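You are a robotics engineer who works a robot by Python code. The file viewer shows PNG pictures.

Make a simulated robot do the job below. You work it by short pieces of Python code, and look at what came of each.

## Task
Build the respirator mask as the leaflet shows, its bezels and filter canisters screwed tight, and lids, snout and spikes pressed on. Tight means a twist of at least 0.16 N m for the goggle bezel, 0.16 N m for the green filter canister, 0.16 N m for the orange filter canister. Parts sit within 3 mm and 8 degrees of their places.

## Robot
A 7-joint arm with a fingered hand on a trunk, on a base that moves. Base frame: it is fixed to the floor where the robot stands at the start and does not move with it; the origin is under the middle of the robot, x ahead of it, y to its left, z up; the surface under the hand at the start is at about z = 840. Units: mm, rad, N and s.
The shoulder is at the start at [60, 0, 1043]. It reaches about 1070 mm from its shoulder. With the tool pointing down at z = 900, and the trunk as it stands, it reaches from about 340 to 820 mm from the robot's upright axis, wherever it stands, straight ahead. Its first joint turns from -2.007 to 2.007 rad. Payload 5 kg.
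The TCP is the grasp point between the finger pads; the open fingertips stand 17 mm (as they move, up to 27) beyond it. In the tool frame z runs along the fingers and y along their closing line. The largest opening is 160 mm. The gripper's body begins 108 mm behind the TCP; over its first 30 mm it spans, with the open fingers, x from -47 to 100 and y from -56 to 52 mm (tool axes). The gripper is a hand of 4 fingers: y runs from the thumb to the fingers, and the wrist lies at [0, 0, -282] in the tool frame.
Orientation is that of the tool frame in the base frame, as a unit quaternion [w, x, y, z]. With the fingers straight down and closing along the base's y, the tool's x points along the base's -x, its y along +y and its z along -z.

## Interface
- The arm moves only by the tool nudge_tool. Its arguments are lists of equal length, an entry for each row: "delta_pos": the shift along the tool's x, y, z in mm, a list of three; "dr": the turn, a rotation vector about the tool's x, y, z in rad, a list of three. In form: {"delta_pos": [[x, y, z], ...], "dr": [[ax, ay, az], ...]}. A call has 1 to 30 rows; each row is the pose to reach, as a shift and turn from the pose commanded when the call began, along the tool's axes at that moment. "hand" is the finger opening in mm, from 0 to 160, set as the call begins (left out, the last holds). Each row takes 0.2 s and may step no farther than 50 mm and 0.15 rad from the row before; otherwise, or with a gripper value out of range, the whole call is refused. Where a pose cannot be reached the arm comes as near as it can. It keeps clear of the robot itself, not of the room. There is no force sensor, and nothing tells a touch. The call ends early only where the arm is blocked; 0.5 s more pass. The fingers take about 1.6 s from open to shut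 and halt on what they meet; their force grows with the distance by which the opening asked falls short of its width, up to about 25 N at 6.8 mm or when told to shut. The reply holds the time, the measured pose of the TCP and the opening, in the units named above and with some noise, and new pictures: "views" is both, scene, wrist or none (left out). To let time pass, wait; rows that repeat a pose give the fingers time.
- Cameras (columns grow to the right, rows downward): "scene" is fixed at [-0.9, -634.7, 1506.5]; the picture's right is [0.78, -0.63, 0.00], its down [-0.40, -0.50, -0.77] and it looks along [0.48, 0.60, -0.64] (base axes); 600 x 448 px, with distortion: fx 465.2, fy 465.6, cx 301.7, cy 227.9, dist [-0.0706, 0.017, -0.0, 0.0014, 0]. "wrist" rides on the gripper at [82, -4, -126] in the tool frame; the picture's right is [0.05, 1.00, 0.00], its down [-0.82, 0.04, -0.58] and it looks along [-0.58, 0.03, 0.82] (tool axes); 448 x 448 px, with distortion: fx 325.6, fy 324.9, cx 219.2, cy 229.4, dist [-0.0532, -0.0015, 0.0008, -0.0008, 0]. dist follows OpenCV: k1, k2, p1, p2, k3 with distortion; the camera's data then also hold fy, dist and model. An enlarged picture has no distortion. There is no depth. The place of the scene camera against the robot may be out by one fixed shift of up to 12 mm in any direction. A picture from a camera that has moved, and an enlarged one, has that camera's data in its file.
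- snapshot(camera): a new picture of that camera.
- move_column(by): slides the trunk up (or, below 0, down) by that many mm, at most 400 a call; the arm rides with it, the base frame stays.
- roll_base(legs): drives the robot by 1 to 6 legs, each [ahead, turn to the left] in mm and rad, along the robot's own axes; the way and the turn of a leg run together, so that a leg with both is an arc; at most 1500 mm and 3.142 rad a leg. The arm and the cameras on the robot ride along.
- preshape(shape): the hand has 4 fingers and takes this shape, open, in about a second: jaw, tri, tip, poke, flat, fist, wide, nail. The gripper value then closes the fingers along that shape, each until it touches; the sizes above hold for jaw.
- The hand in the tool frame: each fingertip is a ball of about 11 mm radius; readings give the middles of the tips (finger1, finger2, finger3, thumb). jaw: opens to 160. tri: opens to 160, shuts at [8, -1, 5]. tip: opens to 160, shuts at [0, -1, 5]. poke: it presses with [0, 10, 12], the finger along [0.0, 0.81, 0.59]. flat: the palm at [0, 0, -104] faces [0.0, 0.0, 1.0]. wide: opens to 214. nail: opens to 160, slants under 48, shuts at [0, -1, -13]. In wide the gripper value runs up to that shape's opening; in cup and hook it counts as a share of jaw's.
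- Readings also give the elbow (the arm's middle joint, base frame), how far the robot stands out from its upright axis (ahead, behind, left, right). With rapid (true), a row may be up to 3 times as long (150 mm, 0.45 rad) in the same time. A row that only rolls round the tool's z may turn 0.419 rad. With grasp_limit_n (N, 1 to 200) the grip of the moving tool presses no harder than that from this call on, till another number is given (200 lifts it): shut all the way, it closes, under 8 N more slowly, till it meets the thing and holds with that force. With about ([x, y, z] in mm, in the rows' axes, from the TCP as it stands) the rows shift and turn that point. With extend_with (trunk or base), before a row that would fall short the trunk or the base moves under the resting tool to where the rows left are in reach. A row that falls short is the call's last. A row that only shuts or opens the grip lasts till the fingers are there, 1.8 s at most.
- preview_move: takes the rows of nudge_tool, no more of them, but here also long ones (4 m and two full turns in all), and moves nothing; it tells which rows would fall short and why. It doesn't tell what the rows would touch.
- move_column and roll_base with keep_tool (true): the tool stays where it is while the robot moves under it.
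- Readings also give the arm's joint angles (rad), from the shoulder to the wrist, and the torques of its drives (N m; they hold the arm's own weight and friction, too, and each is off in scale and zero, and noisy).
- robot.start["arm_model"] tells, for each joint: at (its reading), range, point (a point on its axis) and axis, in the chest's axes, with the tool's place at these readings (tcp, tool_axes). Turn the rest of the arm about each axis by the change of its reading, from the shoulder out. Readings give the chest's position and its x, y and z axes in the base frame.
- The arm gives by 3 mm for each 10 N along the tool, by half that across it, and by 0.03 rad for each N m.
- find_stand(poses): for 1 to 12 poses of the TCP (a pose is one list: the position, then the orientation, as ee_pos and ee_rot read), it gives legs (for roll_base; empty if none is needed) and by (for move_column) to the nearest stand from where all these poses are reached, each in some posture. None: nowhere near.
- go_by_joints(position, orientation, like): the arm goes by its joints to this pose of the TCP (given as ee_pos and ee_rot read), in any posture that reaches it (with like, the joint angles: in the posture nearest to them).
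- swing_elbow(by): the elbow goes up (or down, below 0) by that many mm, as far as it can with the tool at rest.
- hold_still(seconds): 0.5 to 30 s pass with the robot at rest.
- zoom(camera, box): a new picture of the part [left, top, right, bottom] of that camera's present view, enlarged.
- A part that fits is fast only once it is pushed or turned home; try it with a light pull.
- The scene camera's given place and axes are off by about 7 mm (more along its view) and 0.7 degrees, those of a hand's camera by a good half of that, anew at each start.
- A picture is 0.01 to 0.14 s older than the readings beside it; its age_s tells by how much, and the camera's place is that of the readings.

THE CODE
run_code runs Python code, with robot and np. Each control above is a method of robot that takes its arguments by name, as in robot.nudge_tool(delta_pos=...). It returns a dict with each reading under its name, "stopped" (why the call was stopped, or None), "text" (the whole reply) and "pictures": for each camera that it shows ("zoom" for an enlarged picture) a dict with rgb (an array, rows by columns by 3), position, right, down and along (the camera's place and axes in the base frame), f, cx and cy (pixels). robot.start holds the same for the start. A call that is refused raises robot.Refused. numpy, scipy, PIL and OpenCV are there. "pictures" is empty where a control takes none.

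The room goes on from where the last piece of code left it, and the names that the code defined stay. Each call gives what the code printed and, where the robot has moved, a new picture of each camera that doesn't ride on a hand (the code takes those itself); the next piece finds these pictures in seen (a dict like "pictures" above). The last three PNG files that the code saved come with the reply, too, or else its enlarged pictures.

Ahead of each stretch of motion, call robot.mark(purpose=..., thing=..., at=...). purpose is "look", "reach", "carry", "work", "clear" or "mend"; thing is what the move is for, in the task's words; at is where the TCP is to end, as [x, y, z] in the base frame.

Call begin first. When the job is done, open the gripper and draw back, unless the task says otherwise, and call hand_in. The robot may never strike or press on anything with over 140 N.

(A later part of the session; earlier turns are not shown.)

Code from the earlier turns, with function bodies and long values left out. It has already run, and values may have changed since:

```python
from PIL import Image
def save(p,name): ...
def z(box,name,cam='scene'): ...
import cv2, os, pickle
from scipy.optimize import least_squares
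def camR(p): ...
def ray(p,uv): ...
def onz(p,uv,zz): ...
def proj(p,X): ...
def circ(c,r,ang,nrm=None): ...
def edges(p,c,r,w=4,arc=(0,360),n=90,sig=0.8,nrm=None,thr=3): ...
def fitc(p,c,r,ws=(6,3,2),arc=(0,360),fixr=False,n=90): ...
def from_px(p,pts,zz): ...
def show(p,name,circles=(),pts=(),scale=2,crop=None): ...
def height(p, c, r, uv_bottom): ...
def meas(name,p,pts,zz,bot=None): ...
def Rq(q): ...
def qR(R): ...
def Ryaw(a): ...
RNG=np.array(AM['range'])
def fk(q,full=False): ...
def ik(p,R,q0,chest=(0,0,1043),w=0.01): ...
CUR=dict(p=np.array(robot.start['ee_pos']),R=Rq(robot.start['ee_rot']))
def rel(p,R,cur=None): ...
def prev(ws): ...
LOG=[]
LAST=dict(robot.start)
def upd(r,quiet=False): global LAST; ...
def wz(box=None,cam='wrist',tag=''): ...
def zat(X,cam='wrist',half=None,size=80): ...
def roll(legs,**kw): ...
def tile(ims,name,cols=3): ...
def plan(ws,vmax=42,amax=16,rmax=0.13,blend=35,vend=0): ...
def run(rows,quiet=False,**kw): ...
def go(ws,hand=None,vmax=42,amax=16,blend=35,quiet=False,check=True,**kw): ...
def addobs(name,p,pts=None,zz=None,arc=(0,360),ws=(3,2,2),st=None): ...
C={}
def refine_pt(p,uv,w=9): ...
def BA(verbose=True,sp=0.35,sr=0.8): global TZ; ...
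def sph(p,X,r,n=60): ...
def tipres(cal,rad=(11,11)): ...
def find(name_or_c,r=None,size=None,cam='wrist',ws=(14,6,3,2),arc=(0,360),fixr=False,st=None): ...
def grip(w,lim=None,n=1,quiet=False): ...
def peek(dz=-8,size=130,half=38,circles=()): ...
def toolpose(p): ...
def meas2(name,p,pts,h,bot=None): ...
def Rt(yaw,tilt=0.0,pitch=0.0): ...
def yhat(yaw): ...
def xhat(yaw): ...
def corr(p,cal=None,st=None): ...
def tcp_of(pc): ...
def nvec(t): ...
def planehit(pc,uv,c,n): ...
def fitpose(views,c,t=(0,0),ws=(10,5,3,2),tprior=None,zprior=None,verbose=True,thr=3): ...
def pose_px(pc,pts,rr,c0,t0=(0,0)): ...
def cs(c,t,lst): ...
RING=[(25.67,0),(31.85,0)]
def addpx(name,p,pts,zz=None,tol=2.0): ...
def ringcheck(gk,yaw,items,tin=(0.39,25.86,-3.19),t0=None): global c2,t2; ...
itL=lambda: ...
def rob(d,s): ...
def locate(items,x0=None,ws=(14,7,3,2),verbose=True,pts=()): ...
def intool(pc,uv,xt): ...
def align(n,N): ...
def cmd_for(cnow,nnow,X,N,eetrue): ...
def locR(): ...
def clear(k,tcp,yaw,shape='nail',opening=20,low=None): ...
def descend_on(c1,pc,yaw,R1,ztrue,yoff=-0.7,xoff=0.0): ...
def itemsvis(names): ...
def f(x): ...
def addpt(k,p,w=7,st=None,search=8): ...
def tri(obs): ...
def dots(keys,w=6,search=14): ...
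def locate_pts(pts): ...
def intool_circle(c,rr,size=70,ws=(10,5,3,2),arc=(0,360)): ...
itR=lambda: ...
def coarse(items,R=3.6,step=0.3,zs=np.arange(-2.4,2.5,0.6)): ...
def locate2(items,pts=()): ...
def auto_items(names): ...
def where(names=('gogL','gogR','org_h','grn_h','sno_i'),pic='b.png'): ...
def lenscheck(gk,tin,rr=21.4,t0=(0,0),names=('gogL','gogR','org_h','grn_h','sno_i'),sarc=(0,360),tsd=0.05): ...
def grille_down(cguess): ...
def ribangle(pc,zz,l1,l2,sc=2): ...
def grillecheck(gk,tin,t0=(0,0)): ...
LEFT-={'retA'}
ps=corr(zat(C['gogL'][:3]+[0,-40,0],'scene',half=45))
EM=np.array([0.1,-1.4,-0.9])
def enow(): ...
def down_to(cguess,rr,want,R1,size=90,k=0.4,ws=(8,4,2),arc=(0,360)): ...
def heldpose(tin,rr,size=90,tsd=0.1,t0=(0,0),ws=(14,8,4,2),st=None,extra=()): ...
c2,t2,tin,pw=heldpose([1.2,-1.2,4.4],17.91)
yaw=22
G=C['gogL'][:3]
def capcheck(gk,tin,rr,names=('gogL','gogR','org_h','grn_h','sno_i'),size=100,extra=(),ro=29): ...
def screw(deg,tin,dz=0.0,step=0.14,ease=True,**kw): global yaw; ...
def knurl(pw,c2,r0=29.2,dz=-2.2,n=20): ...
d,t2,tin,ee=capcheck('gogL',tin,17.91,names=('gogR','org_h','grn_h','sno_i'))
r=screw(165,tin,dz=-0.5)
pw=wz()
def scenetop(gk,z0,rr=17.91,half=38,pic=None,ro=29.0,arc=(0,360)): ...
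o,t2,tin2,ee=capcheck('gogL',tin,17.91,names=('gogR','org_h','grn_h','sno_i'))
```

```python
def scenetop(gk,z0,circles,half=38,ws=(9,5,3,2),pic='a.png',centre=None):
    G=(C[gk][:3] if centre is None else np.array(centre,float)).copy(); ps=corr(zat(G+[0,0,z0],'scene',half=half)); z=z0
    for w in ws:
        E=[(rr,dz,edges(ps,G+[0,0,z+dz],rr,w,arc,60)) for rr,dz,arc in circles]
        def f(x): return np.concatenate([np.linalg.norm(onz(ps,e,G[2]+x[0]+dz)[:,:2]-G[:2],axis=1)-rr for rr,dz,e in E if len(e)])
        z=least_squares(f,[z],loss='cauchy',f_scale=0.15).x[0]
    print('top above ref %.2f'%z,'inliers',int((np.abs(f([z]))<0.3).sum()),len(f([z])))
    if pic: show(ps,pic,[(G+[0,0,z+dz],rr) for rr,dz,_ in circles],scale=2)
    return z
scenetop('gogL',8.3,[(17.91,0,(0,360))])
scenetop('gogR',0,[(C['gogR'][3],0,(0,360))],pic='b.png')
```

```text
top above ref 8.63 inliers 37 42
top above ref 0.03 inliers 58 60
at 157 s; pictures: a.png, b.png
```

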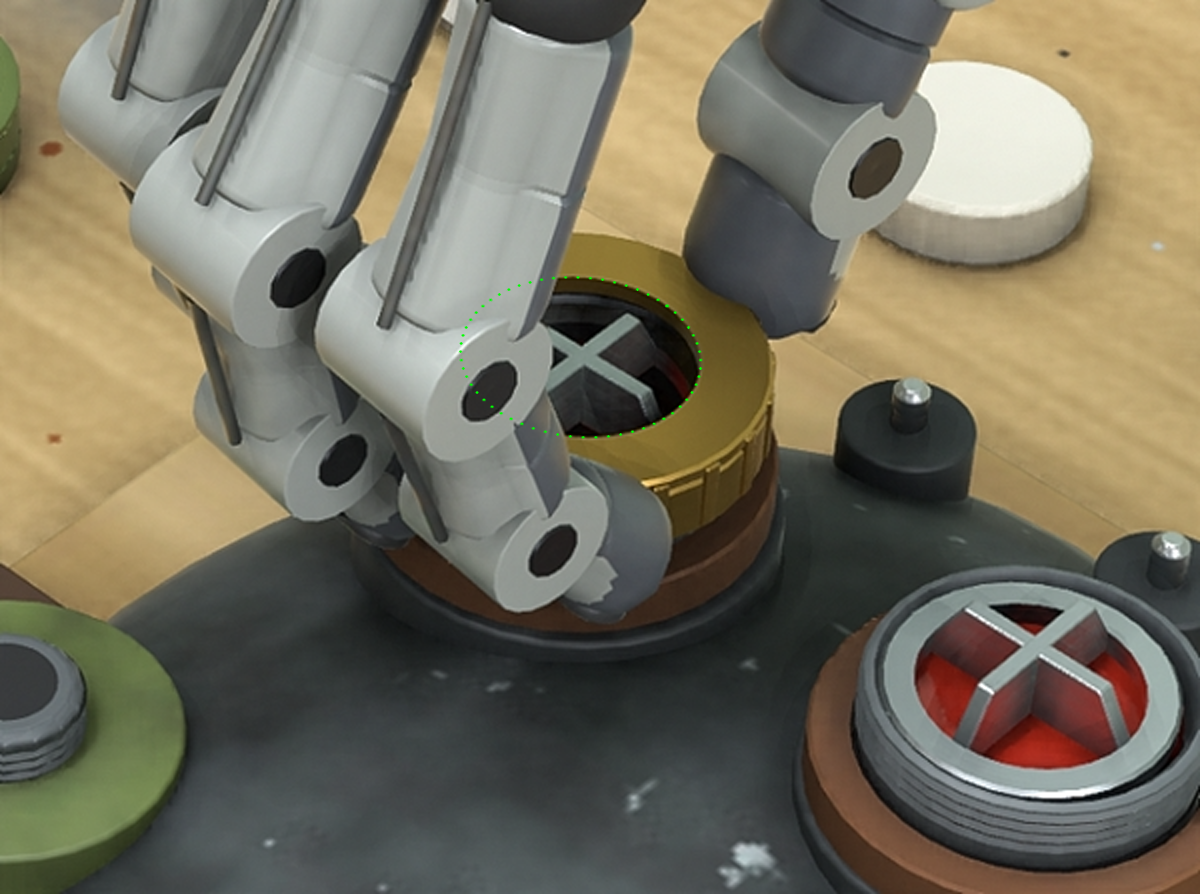

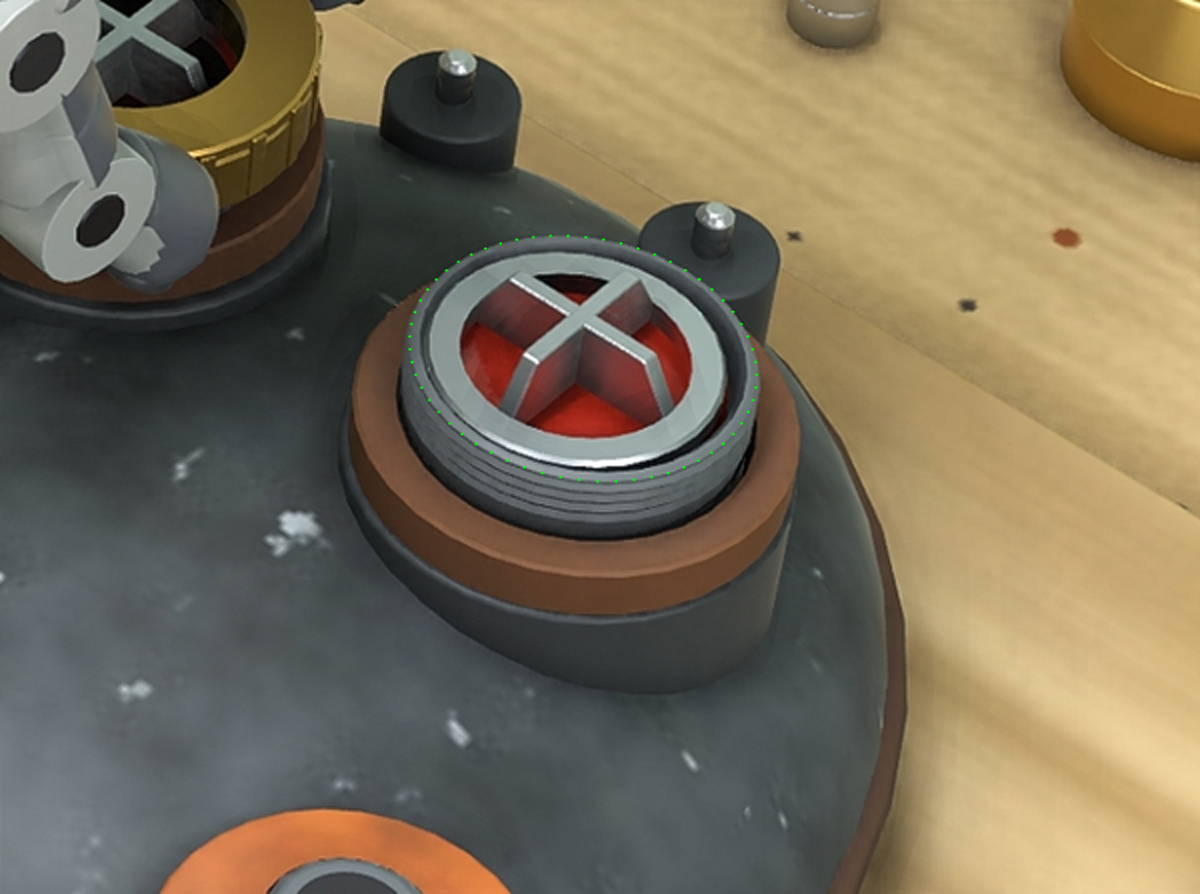

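```python
def screwrows(deg,tin,dz=0.0,step=0.14,y0=None,acc=0.06):
    y0=yaw if y0 is None else y0
    t=np.array([tin[0],tin[1],0.]); cen=CUR['p']+CUR['R'].apply(t); a=np.radians(abs(deg))
    for N in range(1,31):
        v=np.minimum(np.minimum(np.arange(1,N+1)*acc,np.arange(N,0,-1)*acc),step)
        if v.sum()>=a: break
    else: raise Exception('too long')
    s=np.cumsum(v)/v.sum(); rows=[]
    for u in s:
        R=Rt(y0-deg*u); rows.append((cen-R.apply(t)+[0,0,dz*u],R))
    return rows
for d in (45,70,90,110,125):
    print(d,prev(screwrows(d,tin))['text'][:400])
```

```text
45 every row is in reach
fingertips at the last pose, as now bent (base frame): [[405.0, -222.0, 945.0], [417.0, -191.0, 945.0], [451.0, -184.0, 945.0], [467.0, -246.0, 947.0]]
70 every row is in reach
fingertips at the last pose, as now bent (base frame): [[407.0, -206.0, 945.0], [431.0, -183.0, 945.0], [465.0, -192.0, 945.0], [453.0, -255.0, 947.0]]
90 every row is in reach
fingertips at the last pose, as now bent (base frame): [[413.0, -195.0, 945.0], [444.0, -182.0, 945.0], [473.0, -202.0, 945.0], [440.0, -257.0, 947.0]]
110 every row is in reach
fingertips at the last pose, as now bent (base frame): [[423.0, -187.0, 945.0], [456.0, -185.0, 945.0], [477.0, -214.0, 945.0], [427.0, -254.0, 947.0]]
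125 every row is in reach
fingertips at the last pose, as now bent (base frame): [[432.0, -184.0, 945.0], [464.0, -190.0, 945.0], [477.0, -223.0, 945.0], [418.0, -250.0, 947.0]]
at 157 s; pictures: scene
```

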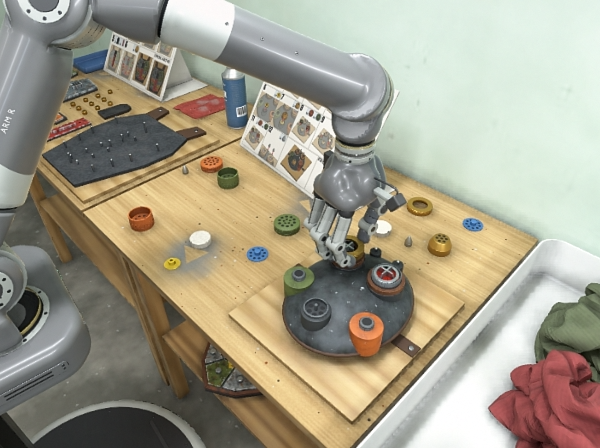

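```python
def kn(name='w.png'):
    pw=wz([130,100,320,290]); Image.fromarray(pw['rgb']).resize((896,896),Image.LANCZOS).save(name); return pw
k0=kn('w0.png')
r=screw(87,tin,dz=-0.5)
k1=kn('w.png'); tile([k0['rgb'],k1['rgb']],'w.png',2); os.remove('w0.png')
z=scenetop('gogL',8.2,[(17.91,0,(0,360))])
```

```text
t 159.8 stop None pos [442.6, -219.6, 952.8] err [ 0.24 -3.    2.31] rot(mrad) [ 0. -6.  4.] grip 41.5
   tips [[29.7, 21.2, 6.1], [0.5, 36.3, 6.7], [-29.7, 17.4, 6.5], [0.5, -39.7, 3.2]] 
   q [-0.466, 1.068, -1.545, 1.592, 0.485, 1.859, 3.011] tau [0.58, -19.14, -11.96, -5.11, 0.03, 0.21, -0.11]
top above ref 8.15 inliers 58 60
at 160 s; pictures: scene, w.png, a.png
```

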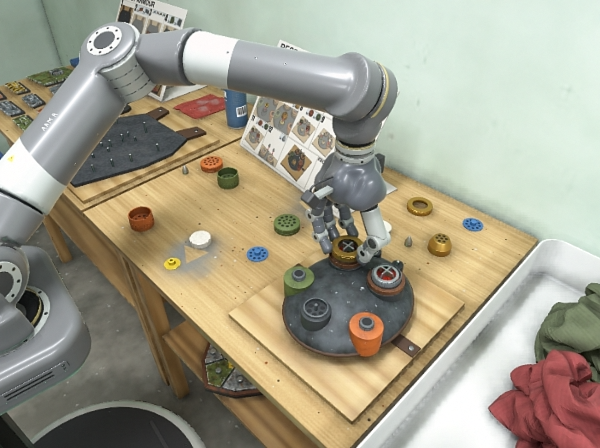

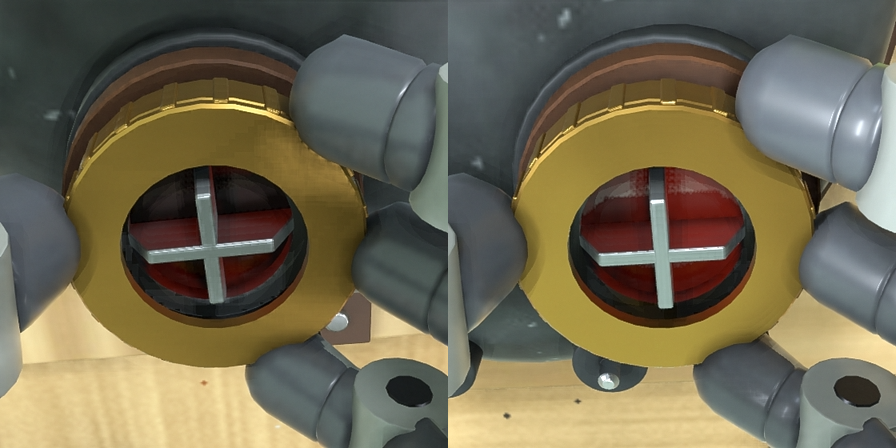

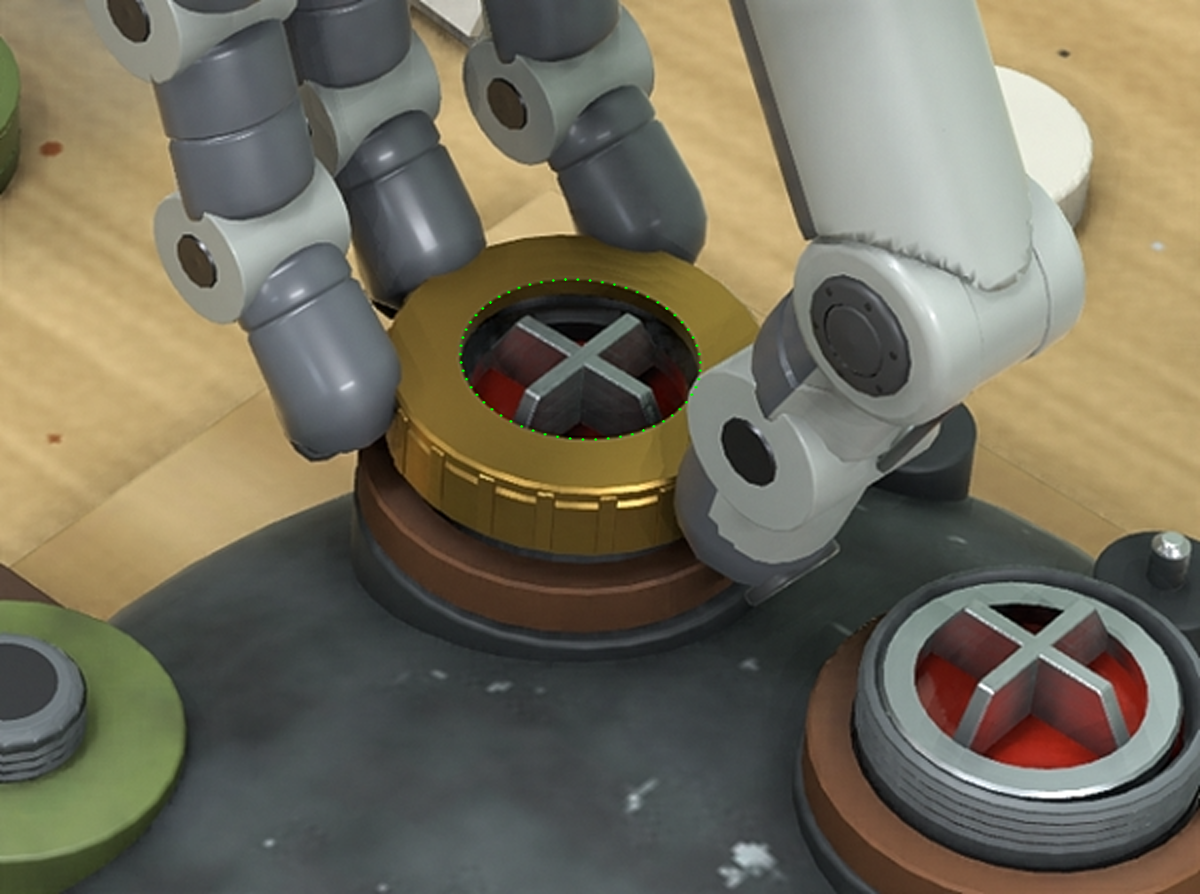

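```python
def unwind(deg,pend,lift,hand,**kw):
    """open, rise while starting to turn back, roll fast, sink to pend while the turn ends"""
    global yaw
    p0=CUR['p'].copy(); pend=np.array(pend,float); top=np.array([pend[0],pend[1],max(p0[2],pend[2])+lift]); a=np.radians(deg)
    rows=[(p0.copy(),0.0),(p0+0.45*(top-p0),0.04),(top,0.18)]
    mid=a-0.36
    for N in range(1,26):
        v=np.minimum(np.minimum(0.15+np.arange(1,N+1)*0.12,0.15+np.arange(N,0,-1)*0.12),0.41)
        if v.sum()>=mid: break
    for s in np.cumsum(v)/v.sum()*mid: rows.append((top,0.18+s))
    rows+=[(top+0.55*(pend-top),a-0.05),(pend,a)]
    rows=[(p,Rt(yaw+np.degrees(s))) for p,s in rows]
    tx=prev(rows)['text']
    if 'every row is in reach' not in tx: raise Exception(tx)
    r=run(rows,hand=float(hand),**kw); yaw=yaw+deg
    return r
G=C['gogL'][:3]; tw=np.array([0.8,-1.3,3.3])
pend=G+[0,0,8.15]-Rt(22).apply(tw)-EM; print(pend,CUR['p'])
robot.mark(purpose='work',thing='goggle bezel',at=[float(v) for v in pend])
r=unwind(382,pend,10,66)
t_,pw,c2=intool_circle(G+[0,0,8.15],17.91); show(pw,'a.png',[(c2,17.91)])
```

```text
[ 441.6  -216.13  953.96] [ 442.36 -216.6   950.49]
Traceback (most recent call last):
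  File "code114", line 20, in <module>
    r=unwind(382,pend,10,66)
  File "code114", line 14, in unwind
    if 'every row is in reach' not in tx: raise Exception(tx)
                                          ^^^^^^^^^^^^^^^^^^^
Exception: would fall short: row 12, 13, 14, 15, 16, 17 (row 12: joint 6, 7 at its end (1 is at the shoulder); short by 3.0 mm and 1.92 rad; another posture of the arm reaches the last pose; with extend_with the robot looks for a place from which the rows are in reach)
fingertips at the last pose, as now bent (base frame): [[405.0, -209.0, 948.0], [428.0, -184.0, 948.0], [462.0, -189.0, 948.0], [456.0, -254.0, 950.0]]
at 160 s; pictures: scene
```

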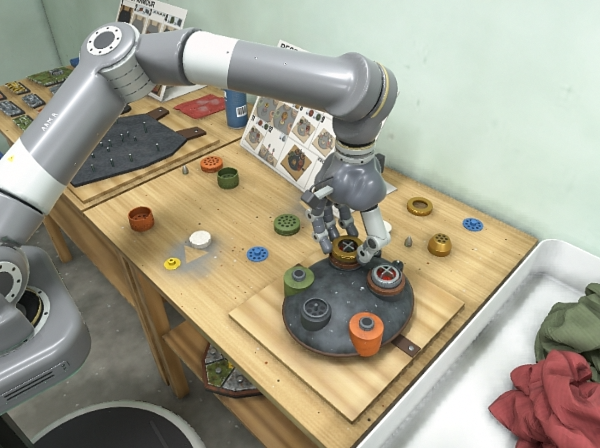

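```python
def zrows(rows):
    """rows: (p, yaw increment in rad, CCW from above) -> deltas with the turn not wrapped"""
    Ri=CUR['R'].inv()
    return [[float(v) for v in Ri.apply(p-CUR['p'])] for p,s in rows],[[0.,0.,float(-s)] for p,s in rows]
def zrun(rows,**kw):
    global yaw
    dp,dr=zrows(rows); tx=robot.preview_move(delta_pos=dp,dr=dr)['text']
    if 'every row is in reach' not in tx: raise Exception(tx)
    r=robot.nudge_tool(delta_pos=dp,dr=dr,**kw)
    yaw=yaw+np.degrees(rows[-1][1]); CUR['p']=np.array(rows[-1][0],float); CUR['R']=Rt(yaw)
    if r['stopped']: print('!!',r['text'])
    return upd(r)
def unwind(deg,pend,lift,hand,**kw):
    p0=CUR['p'].copy(); pend=np.array(pend,float); top=np.array([pend[0],pend[1],max(p0[2],pend[2])+lift]); a=np.radians(deg)
    rows=[(p0.copy(),0.0),(p0+0.45*(top-p0),0.04),(top,0.18)]
    mid=a-0.36
    for N in range(1,26):
        v=np.minimum(np.minimum(0.15+np.arange(1,N+1)*0.12,0.15+np.arange(N,0,-1)*0.12),0.41)
        if v.sum()>=mid: break
    for s in np.cumsum(v)/v.sum()*mid: rows.append((top,0.18+s))
    rows+=[(top+0.55*(pend-top),a-0.05),(pend,a)]
    return zrun(rows,hand=float(hand),**kw)
print((Rt(yaw)*CUR['R'].inv()).magnitude(), (CUR['R'].inv()*Rt(yaw+10)).as_rotvec())
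r=unwind(382,pend,10,66)
t_,pw,c2=intool_circle(G+[0,0,8.15],17.91); show(pw,'a.png',[(c2,17.91)])
```

```text
0.0 [ 0.    0.   -0.17]
t 165.4 stop None pos [441.0, -218.9, 952.4] err [-0.6  -2.77 -1.56] rot(mrad) [ 2.34 -1.58 -1.73] grip 66.6
   tips [[29.5, 44.1, 6.0], [-0.4, 43.7, 6.1], [-29.6, 43.3, 5.9], [0.6, -45.8, 3.8]] 
   q [0.368, 0.447, -0.033, 1.59, -0.346, 1.304, -2.724] tau [-0.45, -22.63, -0.89, -11.1, 0.19, 0.13, -0.06]
pose [ 441.47 -219.1   949.3 ] tilt deg [-0.   -0.06] inliers [(90, 90)]
in tool [ 1.21 -2.03  1.5 ]
at 165 s; pictures: scene, a.png
```

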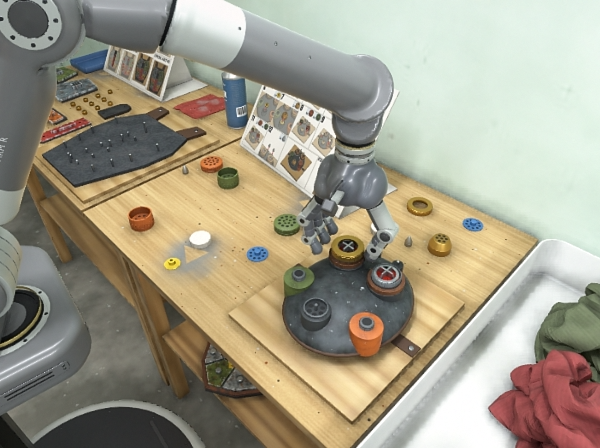

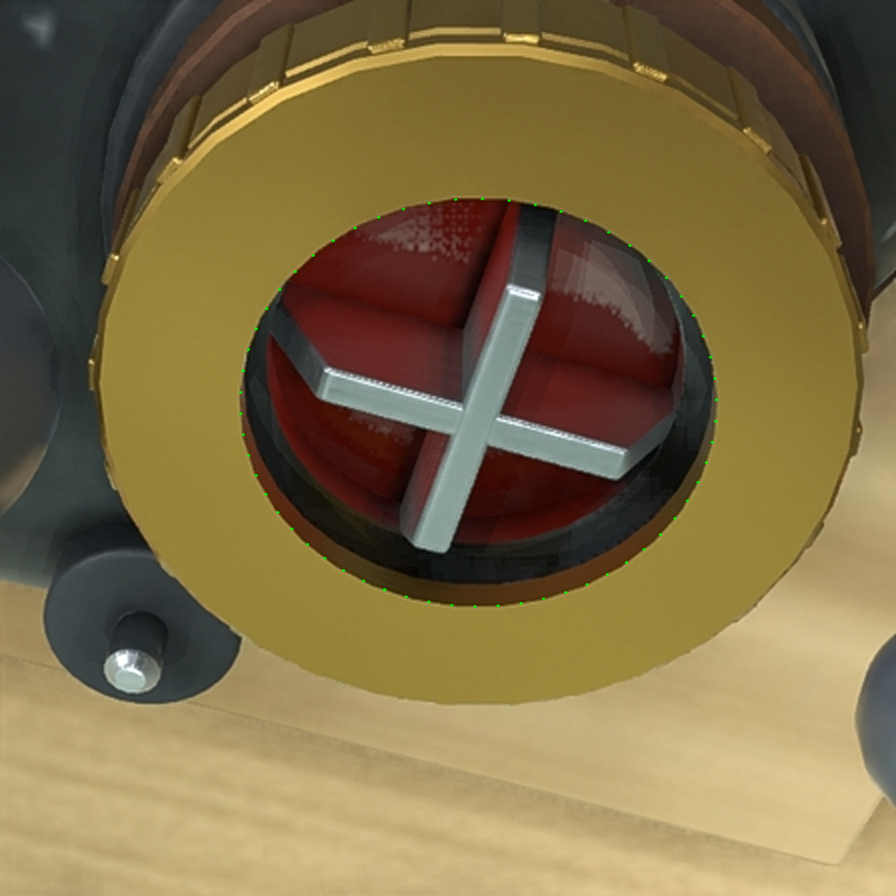

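```python
print(RING)
G2=C['gogR'][:3]
ps=corr(zat(G2,'scene',half=38))
for zz,rr in ((-9,31),(-8,31),(-10,31)):
    c_,r_,e_,m_=fitc(ps,G2+[0,0,zz],rr,ws=(8,4,2),arc=(120,330)); print(zz,c_-G2,r_,len(e_),m_)
l=wz([240,90,345,200],'scene'); Image.fromarray(l['rgb']).resize((1200,896),Image.LANCZOS).save('l.png')
ps=corr(zat(G+[0,0,0],'scene',half=38)); show(ps,'a.png',[(G+[0,0,8.15-13.4],29),(G+[0,0,-9],31)],scale=2)
print(os.listdir('.'))
```

```text
[(25.67, 0), (31.85, 0)]
-9 [-1.84 -1.71 -9.  ] 31.76890837726587 90 0.04643307809860531
-8 [ 2.49  1.17 -8.  ] 30.940054918702515 45 0.25199606207114655
-10 [ -1.05  -1.11 -10.  ] 31.824082133017697 90 0.04291853979740701
['now.json', '.link', 'leaf.png', '.new', 'a.png', '.mark', 'c.png', 'w.png', '.shown', 'l.png', 'printed.txt', 'pics', 'b.png']
at 165 s; pictures: l.png, a.png
```

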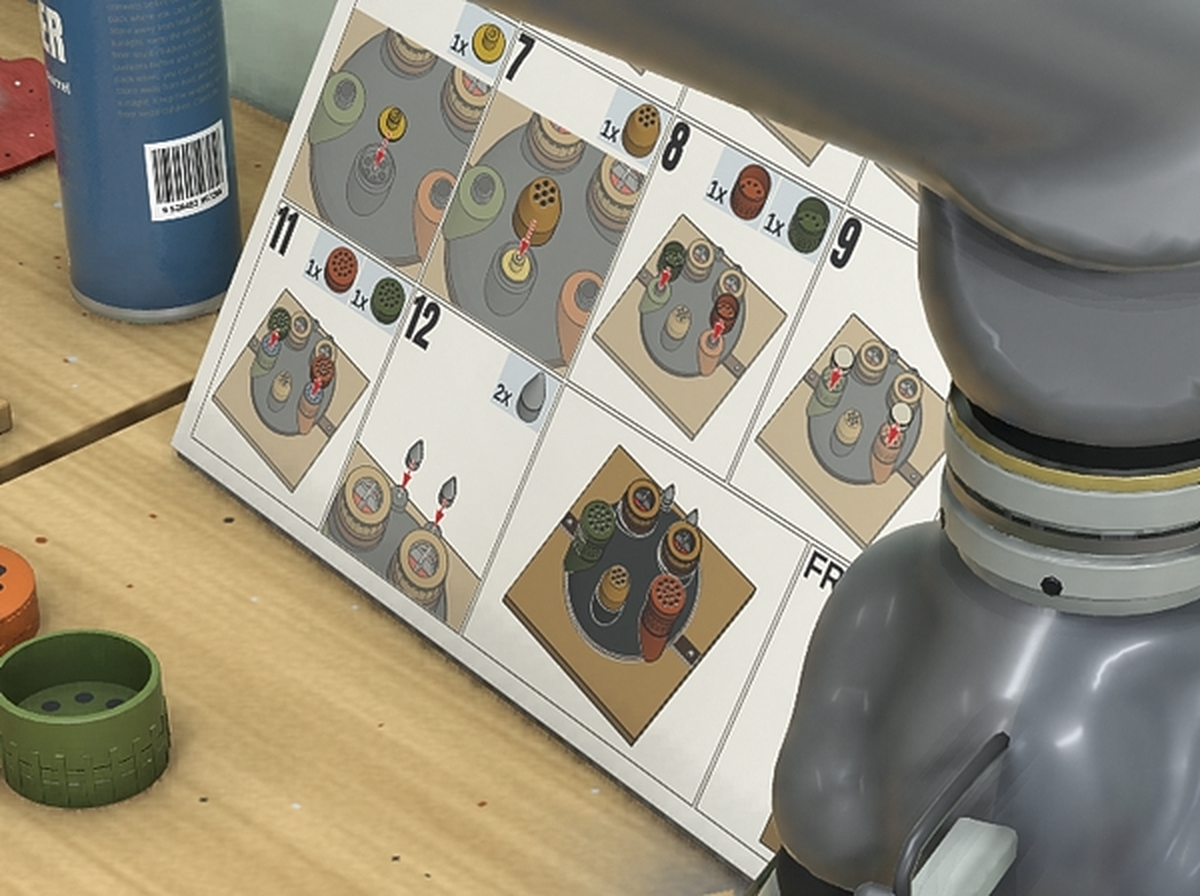

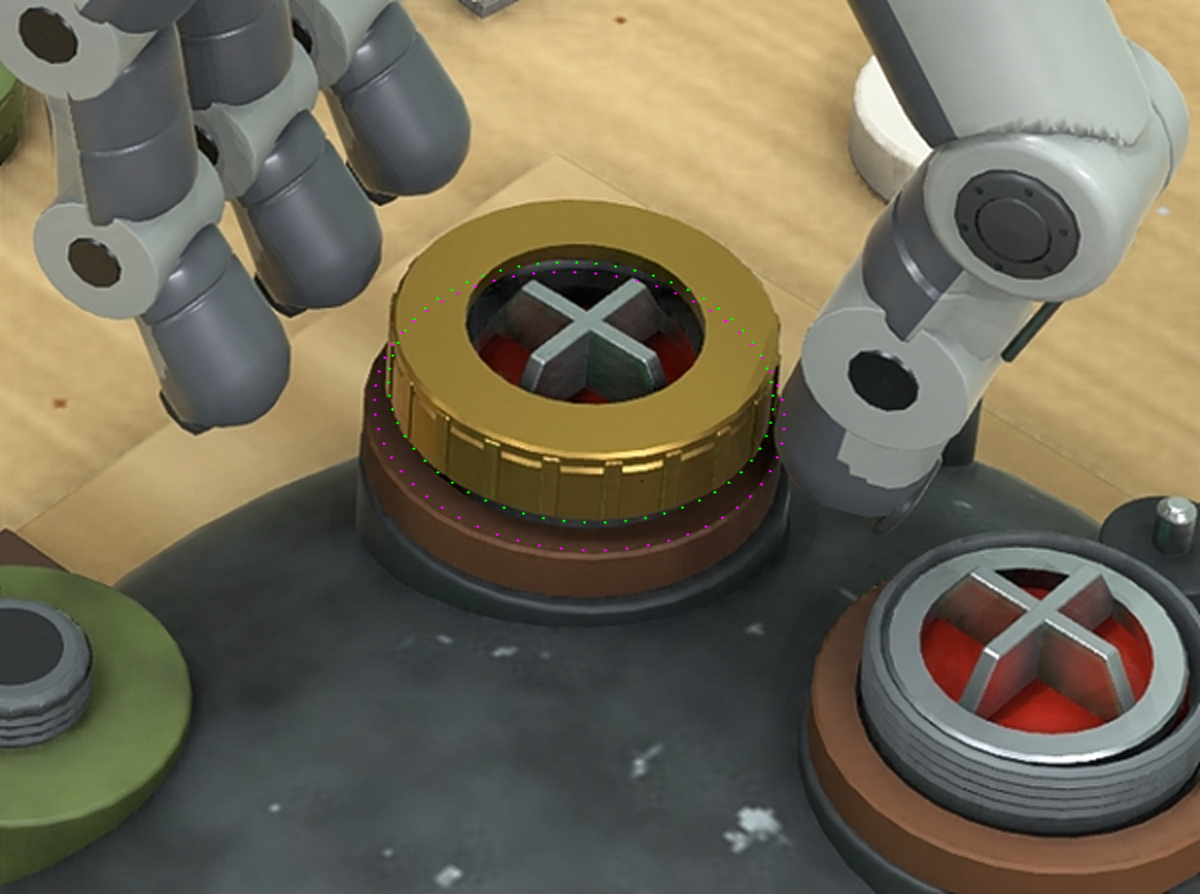

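```python
r=grip(0,10,n=6)
t_,pw,c2=intool_circle(G+[0,0,8.15],17.91); tin=np.array([t_[0],t_[1],t_[2]])
def wantcmd(gk,tin,zc=None):
    c=C[gk][:3]; p=c-CUR['R'].apply([tin[0],tin[1],0])-EM; return p-CUR['p']
print('centre mismatch',wantcmd('gogL',tin)[:2])
k0=wz([130,100,320,290])
tile([k0['rgb']],'w.png',1)
```

```text
t 167.7 stop None pos [441.2, -219.1, 952.3] err [-0.4  -2.97 -1.66] rot(mrad) [ 2.34 -1.58 -3.69] grip 44.5
   tips [[29.9, 21.2, 5.6], [-0.1, 36.2, 6.7], [-30.2, 19.5, 6.0], [-0.1, -41.1, 4.6]] 
   q [0.368, 0.447, -0.033, 1.59, -0.346, 1.304, -2.723] tau [0.34, -22.16, -1.05, -11.09, 0.17, 0.21, -0.23]
pose [ 441.54 -219.08  949.32] tilt deg [-0.   -0.06] inliers [(90, 90)]
in tool [ 1.32 -1.89  1.41]
centre mismatch [0.26 0.74]
at 168 s; pictures: scene, w.png
```

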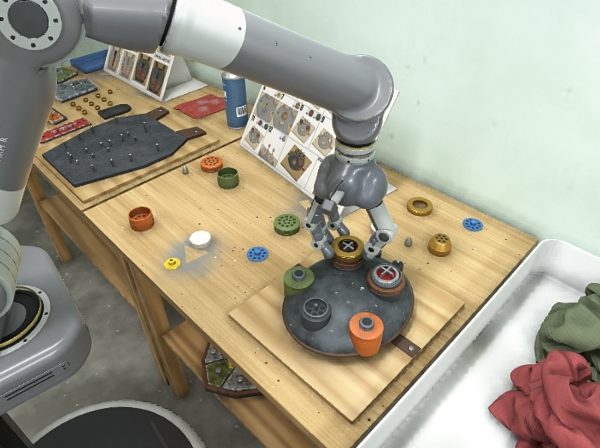

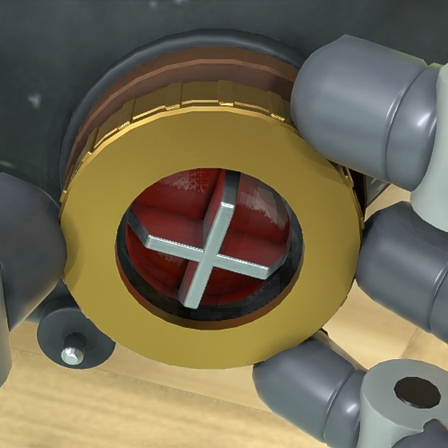

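```python
def stage(deg,gk,zexp,circles,pitch=2.0,box=[130,100,320,290],dz=None):
    global k0
    r=screw(deg,tin,dz=-pitch*deg/360 if dz is None else dz)
    k1=wz(box); tile([k0['rgb'],k1['rgb']],'w.png',2); k0=k1
    z=scenetop(gk,zexp,circles,pic=None); print('expected %.2f'%zexp,'yaw',yaw,'tau7',r['joint torques'][6]); return z
BZ=[(17.91,0,(0,360))]
z=stage(180,'gogL',7.15,BZ)
```

```text
Traceback (most recent call last):
  File "code118", line 7, in <module>
    z=stage(180,'gogL',7.15,BZ)
  File "code118", line 3, in stage
    r=screw(deg,tin,dz=-pitch*deg/360 if dz is None else dz)
  File "code105", line 12, in screw
    if 'every row is in reach' not in tx: raise Exception(tx)
                                          ^^^^^^^^^^^^^^^^^^^
Exception: would fall short: row 24 (row 24: joint 7 at its end (1 is at the shoulder); short by 0.0 mm and 2.356 rad; another posture of the arm reaches the last pose; with extend_with the robot looks for a place from which the rows are in reach)
fingertips at the last pose, as now bent (base frame): [[476.0, -230.0, 947.0], [454.0, -255.0, 947.0], [420.0, -252.0, 947.0], [425.0, -184.0, 949.0]]
at 168 s; pictures: scene
```

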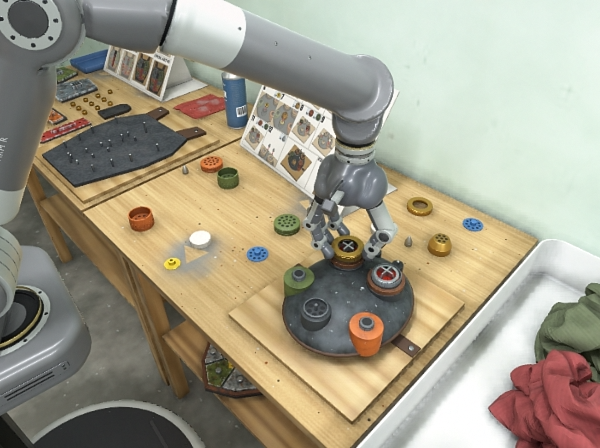

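```python
def screw(deg,tin,dz=0.0,step=0.14,acc=0.06,shift=(0,0),**kw):
    t=np.array([tin[0],tin[1],0.]); cen=CUR['p']+CUR['R'].apply(t); a=np.radians(abs(deg))
    for N in range(1,31):
        v=np.minimum(np.minimum(np.arange(1,N+1)*acc,np.arange(N,0,-1)*acc),step)
        if v.sum()>=a: break
    else: raise Exception('too long')
    rows=[(cen-Rt(yaw-deg*u).apply(t)+[shift[0]*min(1,4*u),shift[1]*min(1,4*u),dz*u],-np.radians(deg)*u) for u in np.cumsum(v)/v.sum()]
    return zrun(rows,**kw)
z=stage(180,'gogL',7.15,BZ)
```

```text
t 172.9 stop None pos [441.0, -220.8, 951.8] err [ 0.43 -0.19 -1.16] rot(mrad) [-3.55 -2.73  2.58] grip 43.4
   tips [[29.9, 21.2, 5.6], [-0.1, 36.2, 6.7], [-30.2, 19.1, 6.7], [-0.5, -40.1, 4.8]] 
   q [-0.101, 0.531, -0.681, 1.59, -0.026, 1.351, 0.147] tau [-0.53, -20.97, -6.4, -10.36, 0.05, 0.68, -0.2]
top above ref 7.14 inliers 60 60
expected 7.15 yaw -158.0000000000001 tau7 -0.2
at 173 s; pictures: scene, w.png
```

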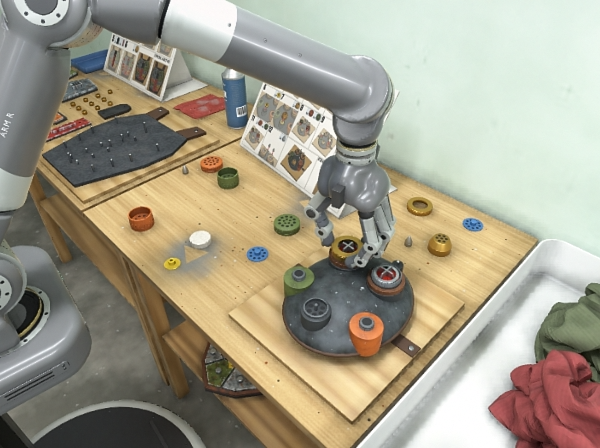

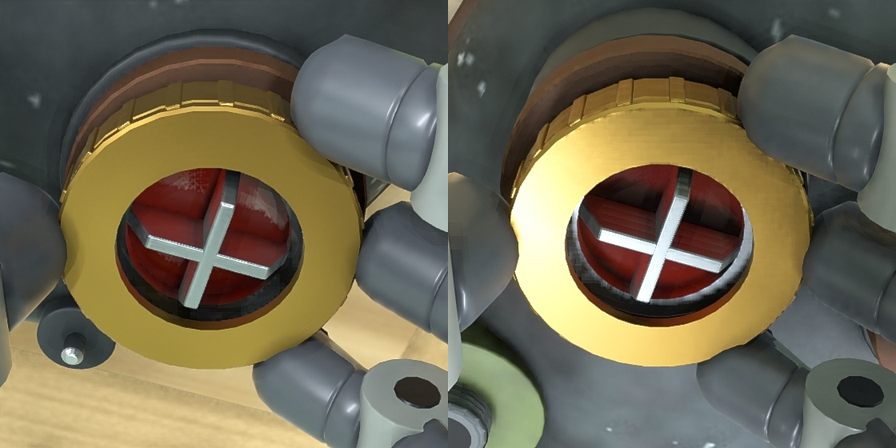

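```python
z=stage(180,'gogL',6.15,BZ)
```

```text
t 178.4 stop None pos [441.5, -217.5, 950.7] err [-0.1  -1.37 -1.26] rot(mrad) [ 4.69 -3.16  4.54] grip 43.5
   tips [[29.9, 21.2, 5.6], [0.5, 35.0, 5.4], [-29.9, 17.8, 5.5], [-0.1, -40.9, 4.3]] 
   q [-0.464, 1.012, -1.485, 1.593, 0.456, 1.796, 2.686] tau [0.67, -21.75, -15.8, -5.69, -0.73, 0.11, -0.25]
top above ref 6.12 inliers 60 60
expected 6.15 yaw -338.0000000000002 tau7 -0.25
at 178 s; pictures: scene, w.png
```

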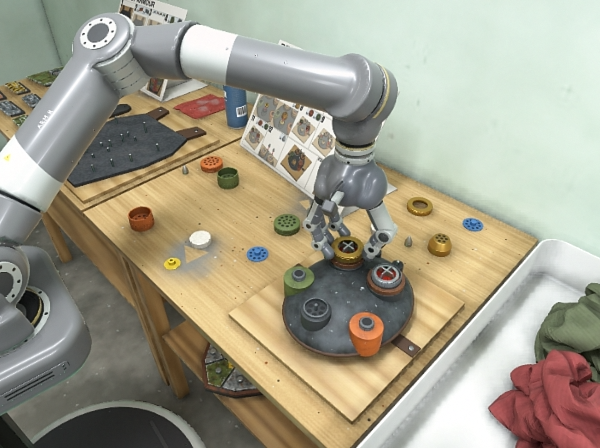

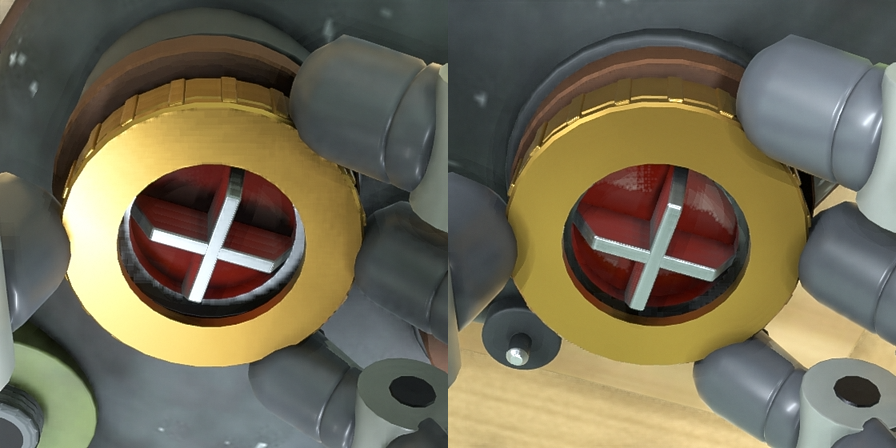

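```python
def regrip(gk,ztop,y1,lift,hand,rr=17.91,tw=(0.8,-1.3,3.3),lim=10,n=6,box=[130,100,320,290]):
    global tin,k0
    G=C[gk][:3]; pend=G+[0,0,ztop]-Rt(y1).apply(tw)-EM
    unwind(y1-yaw,pend,lift,hand)
    grip(0,lim,n=n)
    t_,pw,c2=intool_circle(G+[0,0,ztop],rr); tin=t_.copy(); k0=wz(box)
    print('centre mismatch',wantcmd(gk,tin)[:2])
regrip('gogL',6.12,22,10,66)
z=stage(180,'gogL',5.12,BZ)
```

```text
t 183.9 stop None pos [440.7, -217.5, 952.4] err [-0.9  -1.37  0.47] rot(mrad) [1.58 2.34 6.5 ] grip 66.1
   tips [[30.1, 43.3, 7.2], [0.1, 44.1, 5.8], [-29.1, 43.8, 6.0], [0.5, -45.7, 4.6]] 
   q [0.36, 0.445, -0.044, 1.593, -0.344, 1.302, -2.73] tau [-0.34, -22.69, -1.64, -11.3, 0.04, 0.23, -0.25]
t 186.2 stop None pos [440.9, -217.7, 952.2] err [-0.7  -1.57  0.27] rot(mrad) [1.58 2.35 2.58] grip 44.0
   tips [[30.0, 19.0, 5.3], [0.5, 35.0, 6.7], [-29.6, 18.6, 5.6], [0.4, -41.4, 4.2]] 
   q [0.36, 0.445, -0.044, 1.593, -0.342, 1.302, -2.728] tau [0.74, -22.82, -0.54, -12.06, 0.06, 0.25, -0.18]
pose [ 441.31 -219.49  947.62] tilt deg [-0.03 -0.03] inliers [(90, 90)]
in tool [ 0.23 -2.99  3.03]
centre mismatch [-1.16  1.35]
t 191.4 stop None pos [442.9, -222.8, 951.1] err [-0.51 -0.96  0.17] rot(mrad) [ 0.76 -3.93 -3.69] grip 43.0
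   tips [[30.0, 19.0, 5.3], [0.0, 34.8, 6.0], [-30.2, 18.3, 5.6], [0.4, -41.4, 4.2]] 
   q [-0.101, 0.541, -0.691, 1.583, -0.01, 1.356, 0.134] tau [0.91, -20.87, -7.02, -10.57, -0.38, -0.13, -0.12]
top above ref 5.10 inliers 59 60
expected 5.12 yaw -158.0000000000001 tau7 -0.12
at 191 s; pictures: scene, w.png
```

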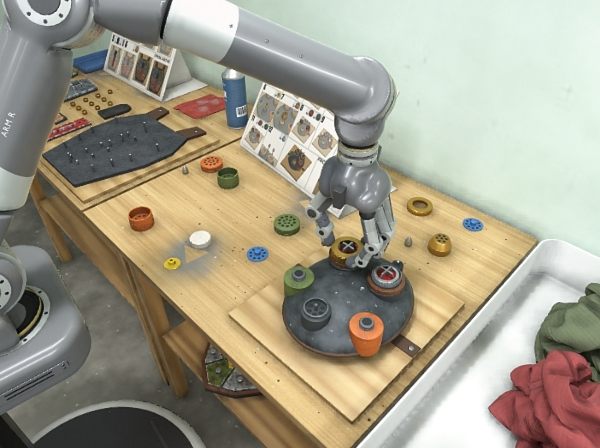

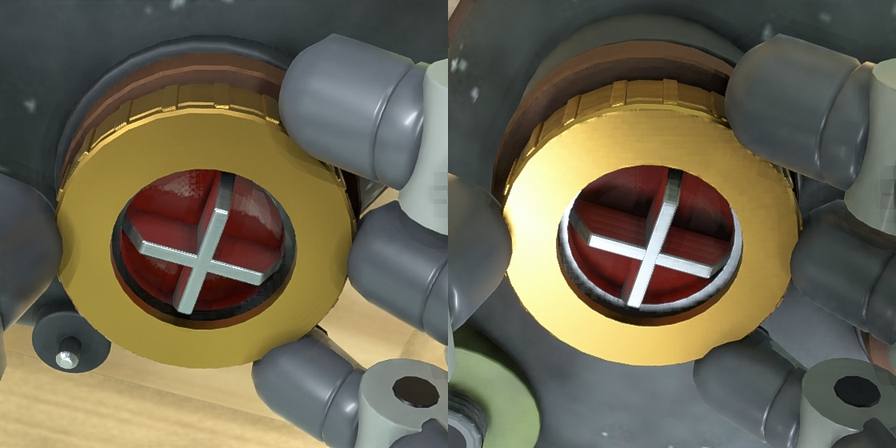

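```python
z=stage(180,'gogL',4.10,BZ)
```

```text
t 196.5 stop None pos [439.1, -217.5, 950.8] err [-2.5  -1.37  0.87] rot(mrad) [-0.76  3.93  6.5 ] grip 41.4
   tips [[30.2, 14.5, 6.0], [0.0, 34.8, 6.0], [-30.3, 20.5, 6.9], [-0.1, -40.6, 3.6]] 
   q [-0.468, 1.018, -1.496, 1.595, 0.45, 1.803, 2.677] tau [-0.98, -21.57, -13.15, -7.11, 0.94, 0.68, 0.21]
top above ref 4.22 inliers 59 60
expected 4.10 yaw -338.0000000000002 tau7 0.21
at 196 s; pictures: scene, w.png
```

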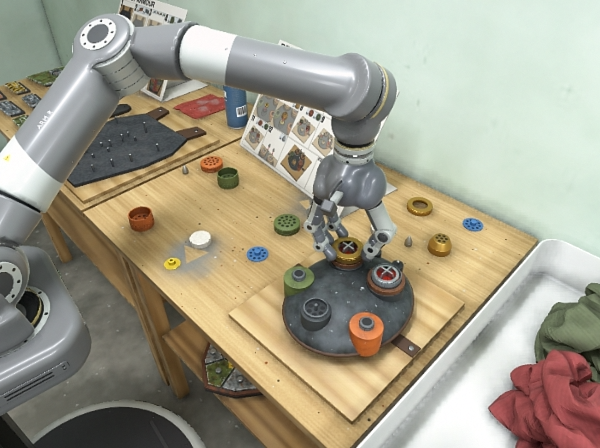

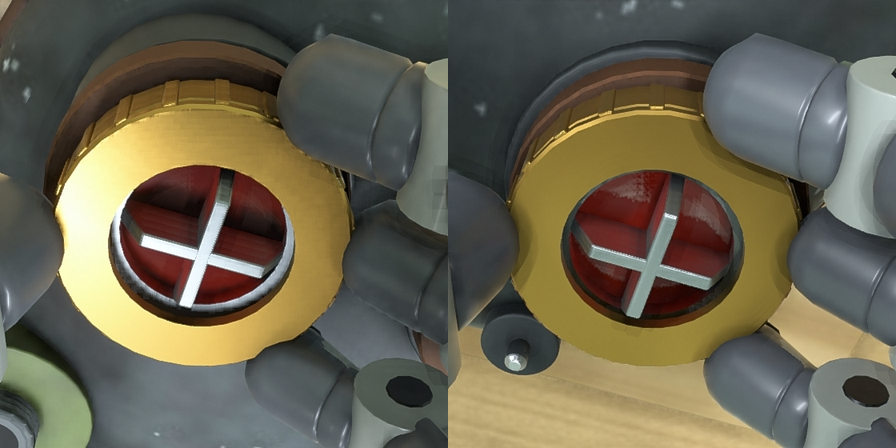

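```python
s=robot.snapshot(camera='wrist'); print([k for k in s.keys()]); 
def tau7(n=8):
    v=[]
    for i in range(n):
        s=robot.snapshot(camera='wrist')
        if 'joint torques' in s: v.append(s['joint torques'][6])
    return np.array(v)
print(tau7()); print([ (l['t'],l['joint torques'][6]) for l in LOG[-22:]])
```

```text
['stopped', 'text', 'taken', 'pictures']
[]
[(129.3, -0.14), (129.8, -0.21), (131.5, -0.13), (133.0, -0.31), (133.9, -0.28), (137.4, -0.16), (138.4, -0.14), (142.0, -0.33), (143.0, -0.17), (146.8, -0.13), (148.3, -0.23), (152.3, -0.16), (156.9, -0.19), (159.8, -0.11), (165.4, -0.06), (167.7, -0.23), (172.9, -0.2), (178.4, -0.25), (183.9, -0.25), (186.2, -0.18), (191.4, -0.12), (196.5, 0.21)]
at 196 s; pictures: none, as the robot has not moved
```

```python
def planz(ws,vmax=42,amax=16,rmax=0.36,blend=35,pre=0):
    """upright tool; ws=[(p,yaw deg)], yaw not wrapped"""
    P=[CUR['p'].copy()]+[np.array(w[0],float) for w in ws]; A=[0.]+[np.radians(w[1]-yaw) for w in ws]
    n=len(P)-1; Ls=[max(np.linalg.norm(P[i+1]-P[i]),1e-6) for i in range(n)]
    def lin(u):
        i=min(int(u),n-1); return P[i]+(u-i)*(P[i+1]-P[i])
    U=np.linspace(0,n,200*n+1); Q=[]
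    for u in U:
        k=int(round(u)); q=lin(u)
        if 0<k<n:
            b=min(blend,0.5*Ls[k-1],0.5*Ls[k]); a0=b/Ls[k-1]; a1=b/Ls[k]
            if k-a0<u<k+a1:
                s=0.5*(u-k+a0)/a0 if u<k else 0.5+0.5*(u-k)/a1
                q=(1-s)**2*lin(k-a0)+2*s*(1-s)*P[k]+s*s*lin(k+a1)
        Q.append(q)
    Q=np.array(Q); AA=np.interp(U,np.arange(n+1),A)
    ds=np.hypot(np.linalg.norm(np.diff(Q,axis=0),axis=1),np.abs(np.diff(AA))*vmax/rmax); S=np.r_[0,np.cumsum(ds)]; L=S[-1]
    for N in range(1,61):
        v=np.minimum(np.minimum(np.arange(1,N+1)*amax,np.arange(N,0,-1)*amax*0.8),vmax)
        if v.sum()>=L: break
    us=np.interp(np.cumsum(v)/v.sum()*L,S,U); us[-1]=n
    return [(P[0].copy(),0.)]*pre+[(np.array([np.interp(u,U,Q[:,j]) for j in range(3)]),float(np.interp(u,U,AA))) for u in us]
def goz(ws,hand=None,vmax=42,amax=16,rmax=0.36,blend=35,pre=0,**kw):
    rows=planz(ws,vmax,amax,rmax,blend,pre)
    if np.abs(np.diff([0]+[s for _,s in rows])).max()>0.149: kw['rapid']=True
    if hand is not None: kw['hand']=float(hand)
    return zrun(rows,**kw)
robot.mark(purpose='clear',thing='goggle bezel',at=[620,-200,1000])
p0=CUR['p'].copy()
r=goz([(p0+[0,0,50],yaw+8),([625,-200,1000],0)],hand=80,pre=2,blend=20)
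z=scenetop('gogL',4.2,BZ)
robot.mark(purpose='reach',thing='goggle bezel',at=[746,-146,900])
r=roll([[115,0]])
l=wz([320,70,470,250],'scene'); Image.fromarray(l['rgb']).resize((1200,896),Image.LANCZOS).save('l.png')
```

```text
t 202.3 stop None pos [624.0, -201.3, 1000.5] err [-1.  -1.3  0.5] rot(mrad) [-4. -2.  2.] grip 80.2
   tips [[29.8, 51.2, 6.2], [-0.6, 51.4, 5.3], [-30.0, 50.1, 7.2], [0.2, -54.0, 3.8]] 
   q [0.264, 1.011, -0.047, 0.489, -0.632, 2.009, -2.524] tau [-0.32, -32.58, -1.54, -11.95, 0.18, 0.12, -0.18]
top above ref 4.22 inliers 59 60
base [-34.2, 0.4, -0.001] [-33.8, -0.0, 1043.5] [[1.0, -0.0008, 0.0001], [0.0008, 1.0, 0.0], [-0.0001, 0.0, 1.0]]
t 203.9 stop None pos [737.7, -203.3, 1000.9] err [ 0.42 -1.88  0.8 ] rot(mrad) [ 0.   0.  -1.9] grip 80.2
   tips [[29.8, 51.2, 6.2], [-0.6, 51.4, 5.3], [-30.0, 50.1, 7.2], [0.2, -54.0, 3.8]] 
   q [0.265, 1.023, -0.049, 0.466, -0.637, 2.032, -2.534] tau [-0.16, -31.58, -0.72, -11.41, 0.22, 0.21, -0.21]
at 204 s; pictures: scene, a.png, l.png
```

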